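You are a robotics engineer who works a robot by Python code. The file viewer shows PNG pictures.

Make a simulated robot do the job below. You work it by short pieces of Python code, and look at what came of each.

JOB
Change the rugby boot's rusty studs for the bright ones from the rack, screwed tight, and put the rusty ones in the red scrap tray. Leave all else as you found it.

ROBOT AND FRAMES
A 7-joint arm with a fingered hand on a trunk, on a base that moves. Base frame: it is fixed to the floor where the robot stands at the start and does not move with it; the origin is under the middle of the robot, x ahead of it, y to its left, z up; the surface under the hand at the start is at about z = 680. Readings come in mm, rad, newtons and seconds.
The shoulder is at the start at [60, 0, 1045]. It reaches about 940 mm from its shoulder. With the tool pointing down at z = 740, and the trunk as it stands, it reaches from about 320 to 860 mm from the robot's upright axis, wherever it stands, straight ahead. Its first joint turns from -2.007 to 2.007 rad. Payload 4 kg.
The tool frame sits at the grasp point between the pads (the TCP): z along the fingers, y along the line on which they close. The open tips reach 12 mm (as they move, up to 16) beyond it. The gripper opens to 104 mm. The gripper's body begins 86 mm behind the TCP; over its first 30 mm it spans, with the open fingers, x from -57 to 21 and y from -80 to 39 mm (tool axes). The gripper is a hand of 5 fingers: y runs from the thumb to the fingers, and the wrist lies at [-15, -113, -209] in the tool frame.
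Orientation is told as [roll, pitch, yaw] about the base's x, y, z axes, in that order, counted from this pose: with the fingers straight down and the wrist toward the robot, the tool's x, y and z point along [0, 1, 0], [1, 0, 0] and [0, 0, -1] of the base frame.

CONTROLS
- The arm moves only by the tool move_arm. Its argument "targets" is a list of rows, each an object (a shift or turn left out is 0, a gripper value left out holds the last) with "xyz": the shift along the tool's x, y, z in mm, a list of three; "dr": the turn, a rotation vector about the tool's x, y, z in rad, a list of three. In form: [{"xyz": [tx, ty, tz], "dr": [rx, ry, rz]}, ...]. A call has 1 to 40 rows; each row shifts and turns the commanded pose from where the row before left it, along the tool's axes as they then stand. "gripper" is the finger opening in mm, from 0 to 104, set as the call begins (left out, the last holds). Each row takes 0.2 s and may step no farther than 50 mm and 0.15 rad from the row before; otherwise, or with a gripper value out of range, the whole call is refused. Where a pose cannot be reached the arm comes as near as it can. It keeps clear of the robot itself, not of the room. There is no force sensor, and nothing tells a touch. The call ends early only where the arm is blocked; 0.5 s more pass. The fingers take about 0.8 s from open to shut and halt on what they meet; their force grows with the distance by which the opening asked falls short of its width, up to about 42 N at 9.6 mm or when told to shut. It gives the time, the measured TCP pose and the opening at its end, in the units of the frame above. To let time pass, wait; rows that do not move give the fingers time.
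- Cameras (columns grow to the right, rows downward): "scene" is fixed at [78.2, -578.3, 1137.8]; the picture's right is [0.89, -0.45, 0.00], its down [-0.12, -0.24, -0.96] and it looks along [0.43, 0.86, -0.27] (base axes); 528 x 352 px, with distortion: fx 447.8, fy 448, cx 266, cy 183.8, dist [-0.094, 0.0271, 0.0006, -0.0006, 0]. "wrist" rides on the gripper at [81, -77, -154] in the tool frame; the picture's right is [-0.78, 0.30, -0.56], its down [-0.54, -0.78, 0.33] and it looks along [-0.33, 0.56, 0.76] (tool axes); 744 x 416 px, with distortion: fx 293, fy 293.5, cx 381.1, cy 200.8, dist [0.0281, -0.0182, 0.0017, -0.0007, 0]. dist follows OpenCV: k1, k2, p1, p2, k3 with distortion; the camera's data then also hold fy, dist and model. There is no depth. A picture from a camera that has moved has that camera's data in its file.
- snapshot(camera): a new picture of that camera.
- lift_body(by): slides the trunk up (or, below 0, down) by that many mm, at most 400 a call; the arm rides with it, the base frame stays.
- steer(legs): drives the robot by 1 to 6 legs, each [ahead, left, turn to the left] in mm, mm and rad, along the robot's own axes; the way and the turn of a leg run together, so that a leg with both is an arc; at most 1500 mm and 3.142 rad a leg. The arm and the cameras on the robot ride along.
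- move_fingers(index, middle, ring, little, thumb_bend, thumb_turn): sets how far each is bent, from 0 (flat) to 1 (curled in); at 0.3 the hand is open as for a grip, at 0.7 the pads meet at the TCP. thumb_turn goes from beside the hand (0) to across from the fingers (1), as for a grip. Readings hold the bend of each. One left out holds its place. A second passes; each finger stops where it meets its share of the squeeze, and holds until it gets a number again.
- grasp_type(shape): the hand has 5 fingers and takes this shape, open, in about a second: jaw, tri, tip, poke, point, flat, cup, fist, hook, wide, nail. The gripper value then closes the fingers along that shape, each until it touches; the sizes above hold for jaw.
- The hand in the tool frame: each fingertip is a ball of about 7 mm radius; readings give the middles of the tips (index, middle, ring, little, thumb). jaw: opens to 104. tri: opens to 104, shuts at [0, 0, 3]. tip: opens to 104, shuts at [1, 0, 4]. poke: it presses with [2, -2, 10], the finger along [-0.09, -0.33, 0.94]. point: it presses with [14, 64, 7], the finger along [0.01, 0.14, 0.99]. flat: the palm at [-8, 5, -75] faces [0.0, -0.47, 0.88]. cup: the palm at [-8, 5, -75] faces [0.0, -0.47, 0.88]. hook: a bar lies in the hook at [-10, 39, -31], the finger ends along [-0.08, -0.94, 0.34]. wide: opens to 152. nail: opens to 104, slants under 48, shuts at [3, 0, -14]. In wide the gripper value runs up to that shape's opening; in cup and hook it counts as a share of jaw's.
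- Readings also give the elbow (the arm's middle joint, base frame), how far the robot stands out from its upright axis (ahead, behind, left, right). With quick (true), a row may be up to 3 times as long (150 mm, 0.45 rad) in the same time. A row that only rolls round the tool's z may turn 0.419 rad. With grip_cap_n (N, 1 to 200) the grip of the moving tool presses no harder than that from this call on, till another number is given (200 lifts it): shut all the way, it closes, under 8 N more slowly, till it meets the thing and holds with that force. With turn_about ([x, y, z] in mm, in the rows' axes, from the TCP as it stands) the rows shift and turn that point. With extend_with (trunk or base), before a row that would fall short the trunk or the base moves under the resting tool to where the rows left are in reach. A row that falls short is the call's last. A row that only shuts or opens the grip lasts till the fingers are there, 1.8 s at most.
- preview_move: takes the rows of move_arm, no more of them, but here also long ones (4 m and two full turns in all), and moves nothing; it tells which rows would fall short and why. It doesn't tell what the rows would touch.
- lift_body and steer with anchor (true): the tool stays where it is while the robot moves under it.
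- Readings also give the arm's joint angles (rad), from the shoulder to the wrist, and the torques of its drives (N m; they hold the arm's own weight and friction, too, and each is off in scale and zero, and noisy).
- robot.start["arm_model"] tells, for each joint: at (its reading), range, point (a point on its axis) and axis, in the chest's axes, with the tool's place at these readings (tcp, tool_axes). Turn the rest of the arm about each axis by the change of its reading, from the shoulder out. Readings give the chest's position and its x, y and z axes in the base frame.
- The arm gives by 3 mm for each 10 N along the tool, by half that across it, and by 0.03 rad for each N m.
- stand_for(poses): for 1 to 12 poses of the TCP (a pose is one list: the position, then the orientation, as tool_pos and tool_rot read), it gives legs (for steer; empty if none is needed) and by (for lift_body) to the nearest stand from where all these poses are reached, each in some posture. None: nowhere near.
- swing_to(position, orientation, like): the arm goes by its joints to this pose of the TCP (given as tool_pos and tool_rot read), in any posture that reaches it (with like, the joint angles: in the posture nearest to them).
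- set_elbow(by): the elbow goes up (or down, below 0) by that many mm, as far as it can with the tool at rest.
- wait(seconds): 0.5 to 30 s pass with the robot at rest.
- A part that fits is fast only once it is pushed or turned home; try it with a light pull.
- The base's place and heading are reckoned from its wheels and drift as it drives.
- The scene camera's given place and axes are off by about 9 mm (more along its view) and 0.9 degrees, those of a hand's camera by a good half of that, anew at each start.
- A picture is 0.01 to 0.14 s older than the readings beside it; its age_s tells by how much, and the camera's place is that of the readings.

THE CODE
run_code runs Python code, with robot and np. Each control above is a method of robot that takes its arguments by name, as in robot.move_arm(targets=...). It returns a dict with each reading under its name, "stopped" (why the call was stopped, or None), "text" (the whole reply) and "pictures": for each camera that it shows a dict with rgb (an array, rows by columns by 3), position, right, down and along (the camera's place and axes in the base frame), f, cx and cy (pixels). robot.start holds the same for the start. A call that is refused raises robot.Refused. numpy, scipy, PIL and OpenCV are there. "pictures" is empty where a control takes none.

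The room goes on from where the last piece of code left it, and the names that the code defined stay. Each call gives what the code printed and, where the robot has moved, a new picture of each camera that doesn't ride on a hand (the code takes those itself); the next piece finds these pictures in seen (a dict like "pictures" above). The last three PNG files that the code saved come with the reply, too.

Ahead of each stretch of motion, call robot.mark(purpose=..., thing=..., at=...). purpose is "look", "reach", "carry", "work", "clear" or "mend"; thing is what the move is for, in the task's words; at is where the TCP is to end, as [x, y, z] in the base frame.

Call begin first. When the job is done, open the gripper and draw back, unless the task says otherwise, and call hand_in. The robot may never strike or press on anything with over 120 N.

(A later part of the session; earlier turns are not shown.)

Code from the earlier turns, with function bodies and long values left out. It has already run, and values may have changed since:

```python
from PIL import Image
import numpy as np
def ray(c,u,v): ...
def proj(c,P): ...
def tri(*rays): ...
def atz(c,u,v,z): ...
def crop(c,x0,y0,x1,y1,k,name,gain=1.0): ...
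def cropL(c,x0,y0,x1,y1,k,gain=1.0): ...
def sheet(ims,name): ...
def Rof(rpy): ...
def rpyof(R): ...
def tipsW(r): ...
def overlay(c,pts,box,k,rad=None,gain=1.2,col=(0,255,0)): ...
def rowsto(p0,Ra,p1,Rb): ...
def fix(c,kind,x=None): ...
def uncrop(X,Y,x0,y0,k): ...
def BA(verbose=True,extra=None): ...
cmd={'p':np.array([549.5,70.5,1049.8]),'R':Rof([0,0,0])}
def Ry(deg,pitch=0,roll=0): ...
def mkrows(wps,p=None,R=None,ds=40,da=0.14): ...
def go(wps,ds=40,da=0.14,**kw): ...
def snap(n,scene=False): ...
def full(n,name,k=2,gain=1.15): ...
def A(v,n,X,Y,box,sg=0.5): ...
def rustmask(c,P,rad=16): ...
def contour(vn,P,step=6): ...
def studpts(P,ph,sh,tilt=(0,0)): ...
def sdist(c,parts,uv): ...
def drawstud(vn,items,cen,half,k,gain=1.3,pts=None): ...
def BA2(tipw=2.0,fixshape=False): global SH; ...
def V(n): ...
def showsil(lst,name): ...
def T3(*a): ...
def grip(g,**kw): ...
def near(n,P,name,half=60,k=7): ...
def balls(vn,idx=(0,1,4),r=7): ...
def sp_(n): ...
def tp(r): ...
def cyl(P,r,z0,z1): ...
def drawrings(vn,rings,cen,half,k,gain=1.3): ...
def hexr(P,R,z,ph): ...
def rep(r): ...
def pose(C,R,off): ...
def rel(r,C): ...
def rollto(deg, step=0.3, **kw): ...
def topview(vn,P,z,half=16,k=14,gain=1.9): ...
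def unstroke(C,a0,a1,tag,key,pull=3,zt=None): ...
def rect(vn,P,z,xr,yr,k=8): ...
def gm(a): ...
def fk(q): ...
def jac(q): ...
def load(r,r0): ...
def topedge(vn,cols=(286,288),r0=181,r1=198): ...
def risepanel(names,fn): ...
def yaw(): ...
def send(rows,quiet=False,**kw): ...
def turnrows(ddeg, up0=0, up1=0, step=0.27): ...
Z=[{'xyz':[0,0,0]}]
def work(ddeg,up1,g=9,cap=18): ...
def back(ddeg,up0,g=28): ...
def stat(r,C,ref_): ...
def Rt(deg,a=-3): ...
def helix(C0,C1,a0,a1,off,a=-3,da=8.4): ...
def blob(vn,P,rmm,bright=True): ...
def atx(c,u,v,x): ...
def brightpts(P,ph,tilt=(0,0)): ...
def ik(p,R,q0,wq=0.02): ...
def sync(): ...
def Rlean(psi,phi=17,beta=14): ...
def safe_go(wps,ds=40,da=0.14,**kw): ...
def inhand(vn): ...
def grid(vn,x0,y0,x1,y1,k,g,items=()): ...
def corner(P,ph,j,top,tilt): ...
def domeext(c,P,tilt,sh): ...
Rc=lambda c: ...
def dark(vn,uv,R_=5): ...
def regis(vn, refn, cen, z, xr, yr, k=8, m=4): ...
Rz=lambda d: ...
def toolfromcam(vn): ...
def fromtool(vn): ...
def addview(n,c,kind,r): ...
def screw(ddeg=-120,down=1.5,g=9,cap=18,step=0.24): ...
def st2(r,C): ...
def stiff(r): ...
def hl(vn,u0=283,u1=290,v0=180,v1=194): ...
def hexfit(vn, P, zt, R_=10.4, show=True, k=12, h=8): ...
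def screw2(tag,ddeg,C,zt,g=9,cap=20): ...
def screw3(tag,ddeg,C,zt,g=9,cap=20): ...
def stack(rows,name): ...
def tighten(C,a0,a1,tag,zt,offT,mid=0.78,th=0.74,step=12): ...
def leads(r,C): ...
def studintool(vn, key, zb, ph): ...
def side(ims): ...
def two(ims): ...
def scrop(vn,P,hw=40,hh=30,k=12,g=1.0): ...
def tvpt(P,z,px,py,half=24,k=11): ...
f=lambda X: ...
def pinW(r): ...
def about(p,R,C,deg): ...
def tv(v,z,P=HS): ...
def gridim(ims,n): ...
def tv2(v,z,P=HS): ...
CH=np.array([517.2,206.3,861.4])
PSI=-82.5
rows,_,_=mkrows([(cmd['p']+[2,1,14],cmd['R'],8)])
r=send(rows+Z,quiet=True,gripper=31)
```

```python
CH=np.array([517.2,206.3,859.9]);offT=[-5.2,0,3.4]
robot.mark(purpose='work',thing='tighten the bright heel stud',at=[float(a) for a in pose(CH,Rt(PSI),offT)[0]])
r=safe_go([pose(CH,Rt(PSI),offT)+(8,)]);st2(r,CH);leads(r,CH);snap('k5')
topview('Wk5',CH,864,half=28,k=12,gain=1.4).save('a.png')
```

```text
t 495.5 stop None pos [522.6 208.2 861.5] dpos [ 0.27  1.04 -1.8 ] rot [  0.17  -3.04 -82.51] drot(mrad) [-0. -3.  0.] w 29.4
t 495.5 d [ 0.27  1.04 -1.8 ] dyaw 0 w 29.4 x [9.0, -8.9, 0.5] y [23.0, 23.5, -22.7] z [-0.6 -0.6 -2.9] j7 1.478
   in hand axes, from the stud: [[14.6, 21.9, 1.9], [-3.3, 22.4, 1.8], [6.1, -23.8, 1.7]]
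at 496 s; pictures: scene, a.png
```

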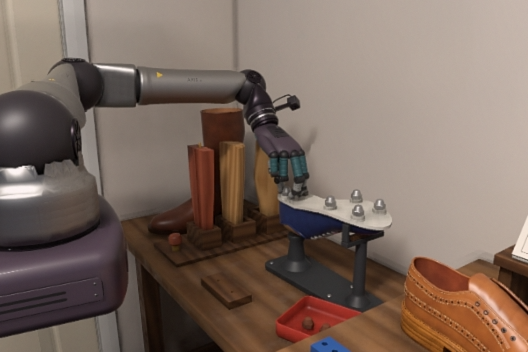

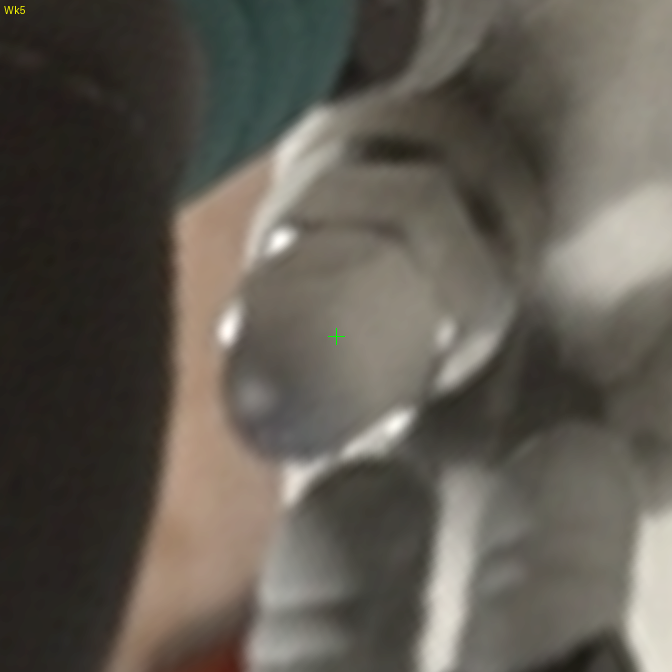

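```python
r=safe_go([(cmd['p']+[-0.4,-0.6,1.7],cmd['R'])]);leads(r,CH)
r=robot.move_fingers(middle=0.73,thumb_bend=0.72);rep(r);st2(r,CH);rel(r,CH);leads(r,CH);snap('k6');print(r['bend'],r['fingertips'],r['joint torques'])
sync()
side([topview('Wk5',CH,864,half=22,k=12,gain=1.4),topview('Wk6',CH,864,half=22,k=12,gain=1.4)]).save('a.png')
```

```text
t 496.2 stop None pos [522.3 205.8 863.5] dpos [ 0.37 -0.76 -1.5 ] rot [  0.17  -3.04 -82.51] drot(mrad) [-0. -3.  0.] w 29.4
   in hand axes, from the stud: [[14.0, 24.3, -0.0], [-3.9, 24.8, -0.1], [5.5, -21.4, -0.2]]
t 497.5 stop None pos [523.9 208.7 864.3] dpos [ 1.97  2.14 -0.7 ] rot [  0.23  -2.86 -81.99] drot(mrad) [ 3. -4.  9.] w 11.9
t 497.5 d [ 1.97  2.14 -0.7 ] dyaw 9 w 11.9 x [9.0, -14.1, 5.6] y [23.0, 15.9, -4.1] z [ 2.1 -0.6  1.5] j7 1.47
   rel r/az/z [(27.0, -46, 2.1), (16.4, -108, -0.6), (13.7, 31, 1.5)]
   in hand axes, from the stud: [[16.0, 21.8, -0.9], [-7.1, 14.7, 1.3], [12.6, -5.3, -1.7]]
[0.58, 0.62, 0.95, 0.96, 0.71, 1.0] [[9.0, 23.0, 3.5], [-14.1, 15.9, 5.7], [-24.8, -7.1, -54.5], [-35.8, -7.7, -62.2], [5.6, -4.1, 2.7]] [3.08, -16.34, -6.35, 1.69, -2.13, 0.8, 0.1]
sync: cmd - measured [-1.71 -2.06  0.71] [-3.1   3.71 -9.05] rms 0.27 vs tracked [0.26 0.08 0.01]
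at 498 s; pictures: scene, a.png
```

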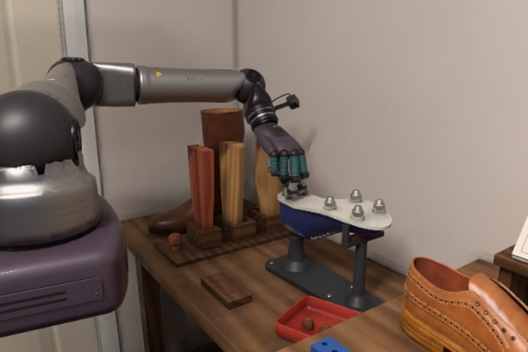

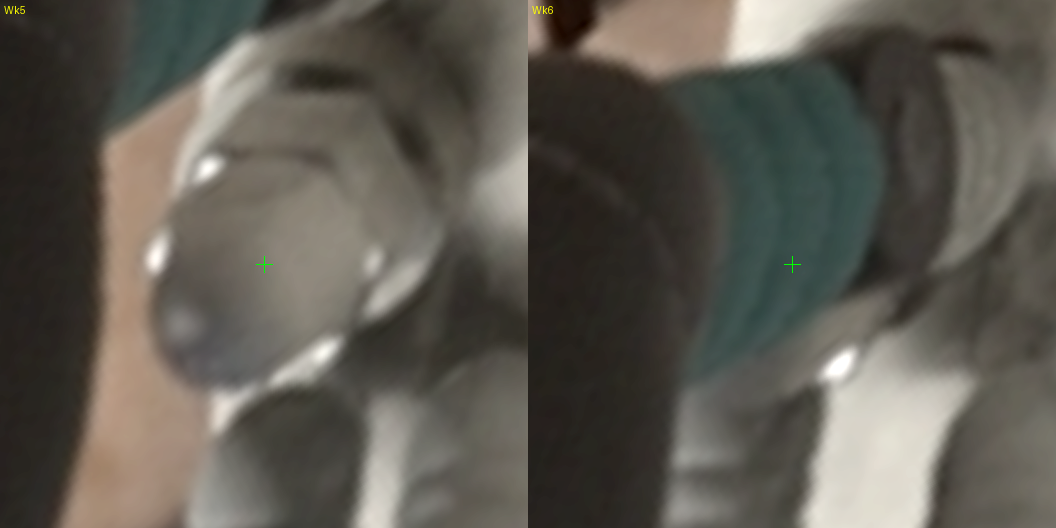

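```python
robot.mark(purpose='clear',thing='rugby boot',at=[430,120,1000])
r=send(Z+Z,quiet=True,gripper=34);rel(r,CH);print(r['fingertips'])
if min(np.hypot(*(tipsW(r)[j]-CH)[:2]) for j in(0,1,4))>17.5:
    r=safe_go([(cmd['p']+[0,0,24],cmd['R'],12),(np.array([520,195,925.]),Rt(-76),22)]);snap('k7')
    side([topview('Wk1',CH,864,half=22,k=12,gain=1.4),topview('Wk7',CH,864,half=22,k=12,gain=1.4)]).save('a.png')
    Image.fromarray(V('Wk7')['rgb']).resize((1488,832),Image.LANCZOS).save('b.png')
```

```text
rel r/az/z [(30.5, -53, 0.7), (26.2, -89, 1.2), (23.7, 85, -1.5)]
[[9.1, 24.4, 4.0], [-9.1, 24.1, 3.5], [-24.8, -7.1, -54.5], [-35.8, -7.7, -62.2], [-0.9, -25.2, 3.5]]
t 500.2 stop None pos [521.1 194.7 925.2] dpos [ 1.1 -0.3  0.2] rot [ -0.06  -2.98 -76.15] drot(mrad) [ 0.  1. -3.] w 36.0
at 500 s; pictures: scene, a.png, b.png
```

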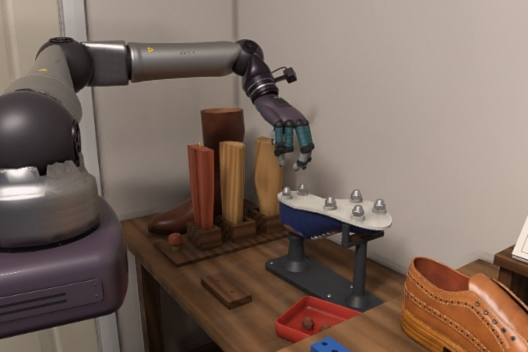

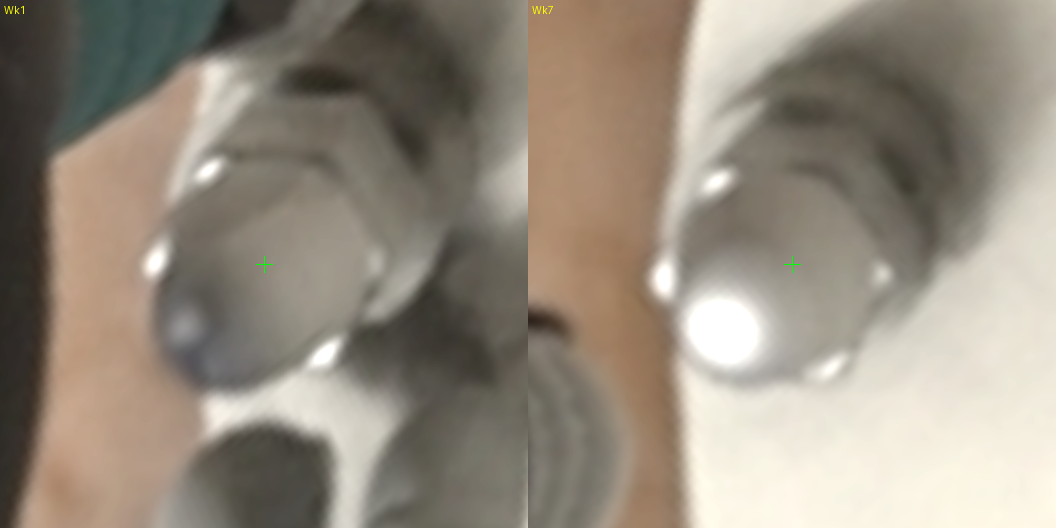

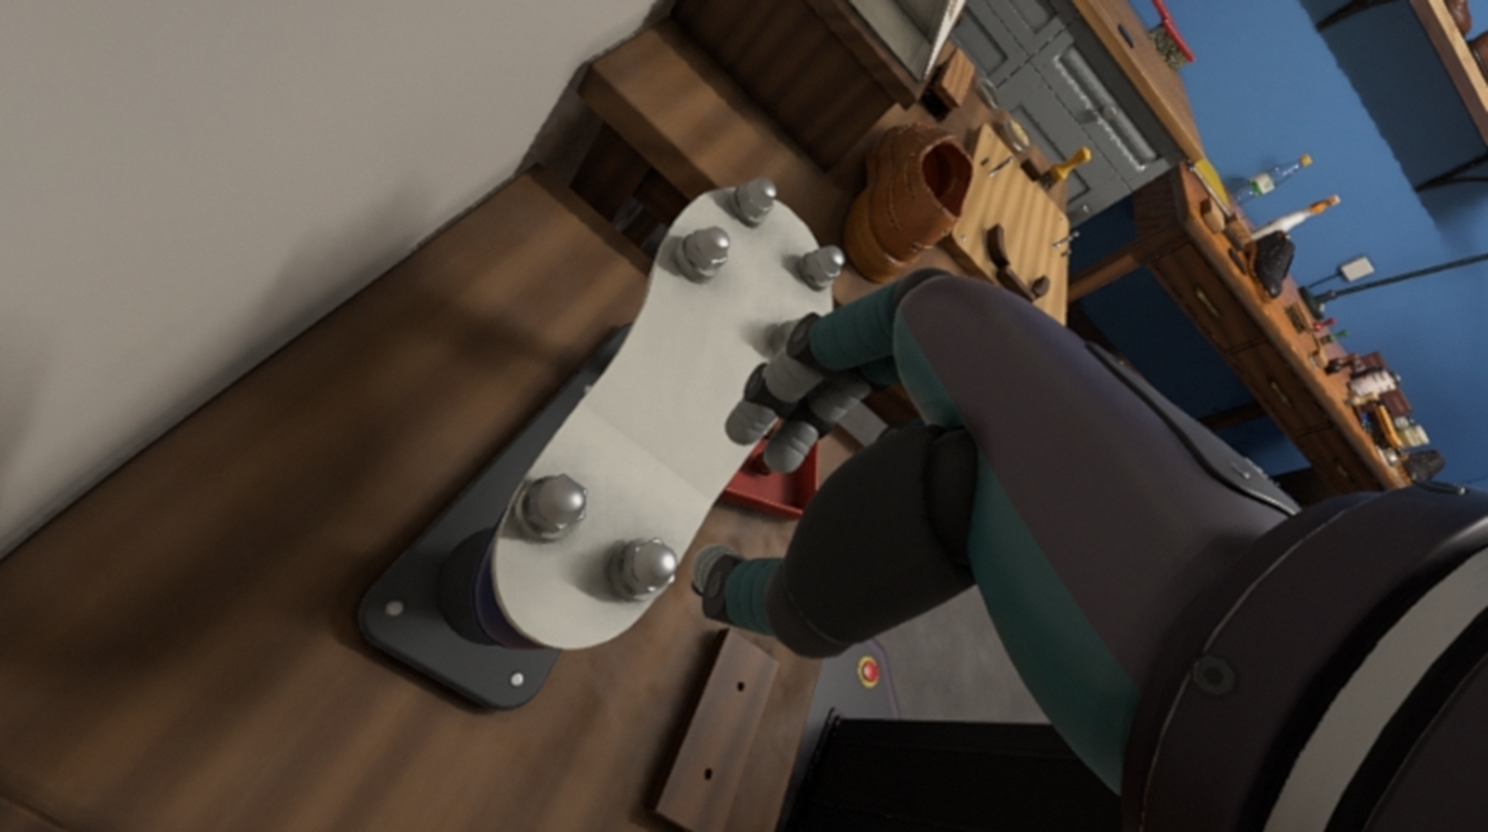

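```python
robot.mark(purpose='clear',thing='rugby boot',at=[455,110,1020])
r=safe_go([(np.array([495,160,980.]),Rt(-62)),(np.array([455,110,1020.]),Rt(-45))],gripper=80)
snap('z',scene=True)
a=Image.fromarray(robot.start['pictures']['scene']['rgb']).crop((130,90,480,352)).resize((875,655),Image.LANCZOS)
b=Image.fromarray(V('Sz')['rgb']).crop((130,90,480,352)).resize((875,655),Image.LANCZOS)
side([a,b]).save('a.png')
Image.fromarray(V('Wz')['rgb']).resize((1488,832),Image.LANCZOS).save('b.png')
```

```text
t 501.7 stop None pos [ 456.   109.5 1022.1] dpos [ 1.  -0.5  2.1] rot [  0.23  -3.09 -45.03] drot(mrad) [ 2. -4. -0.] w 79.1
at 502 s; pictures: scene, a.png, b.png
```

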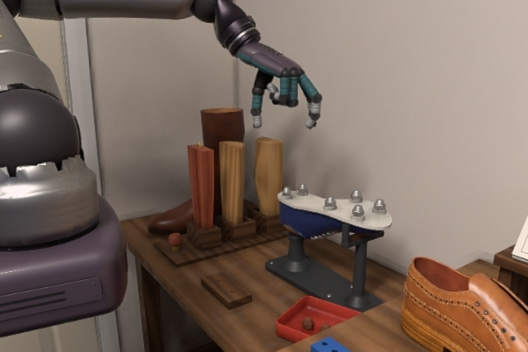

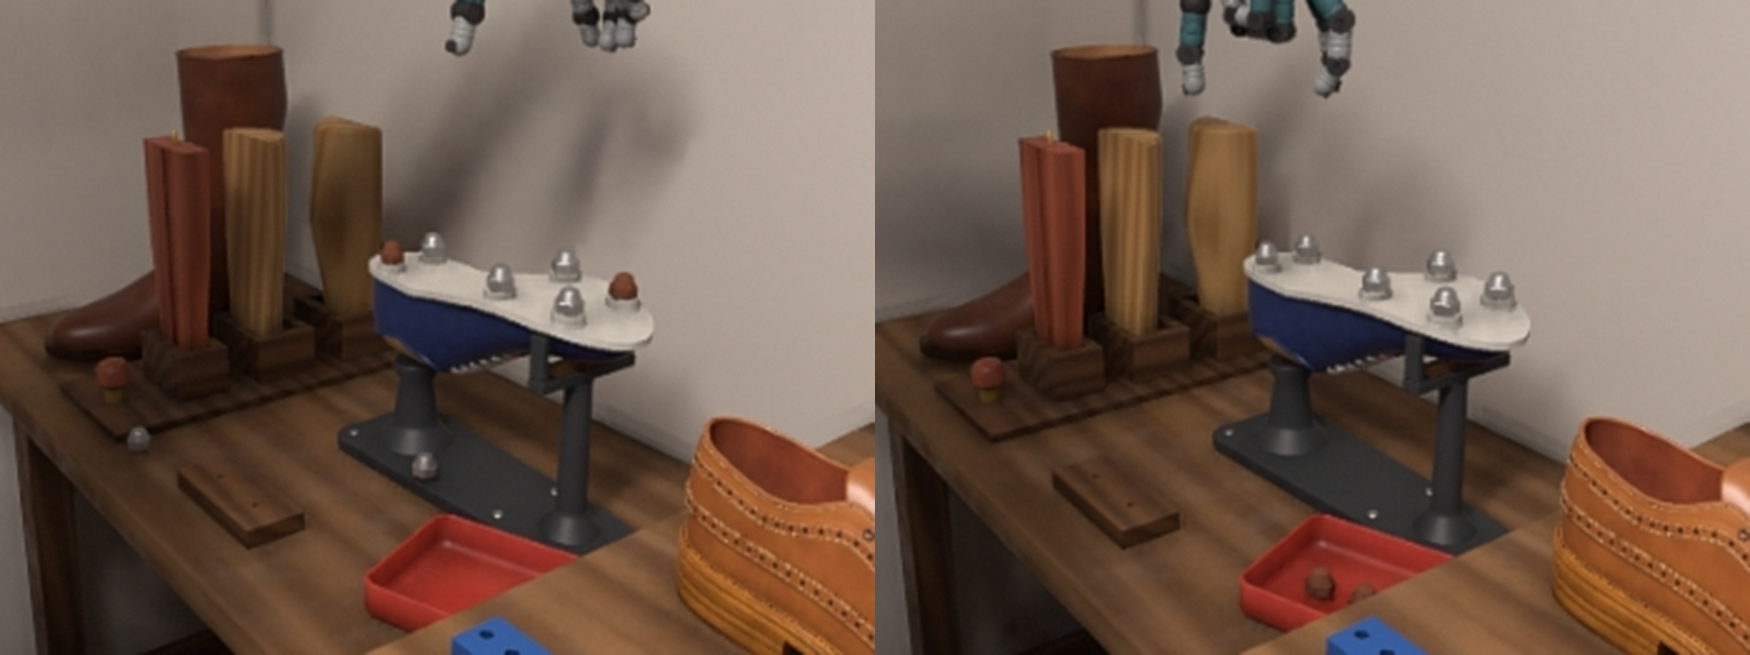

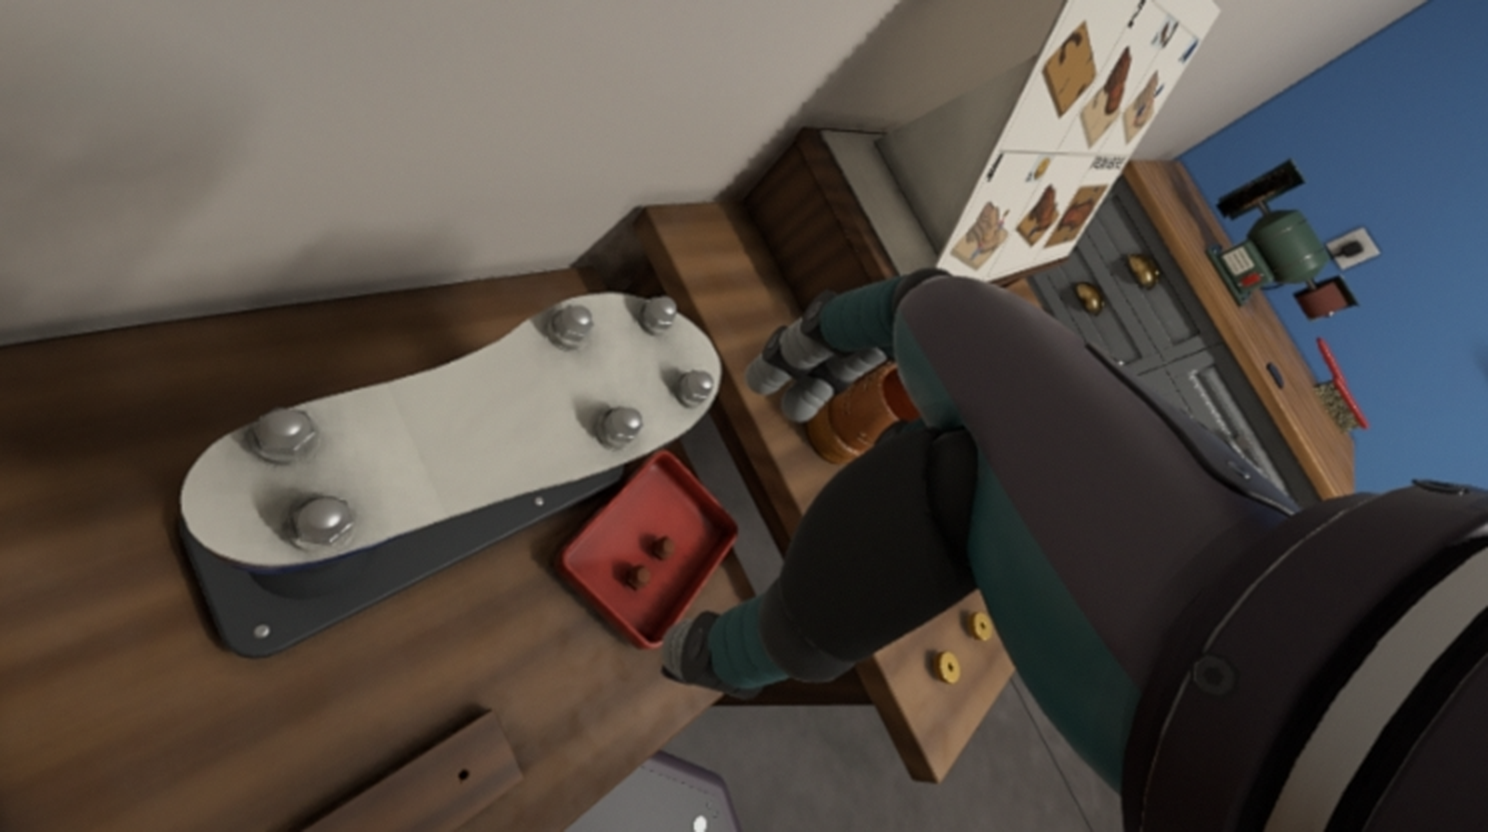

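Request:
hand_in()

```text
Handed in.
```

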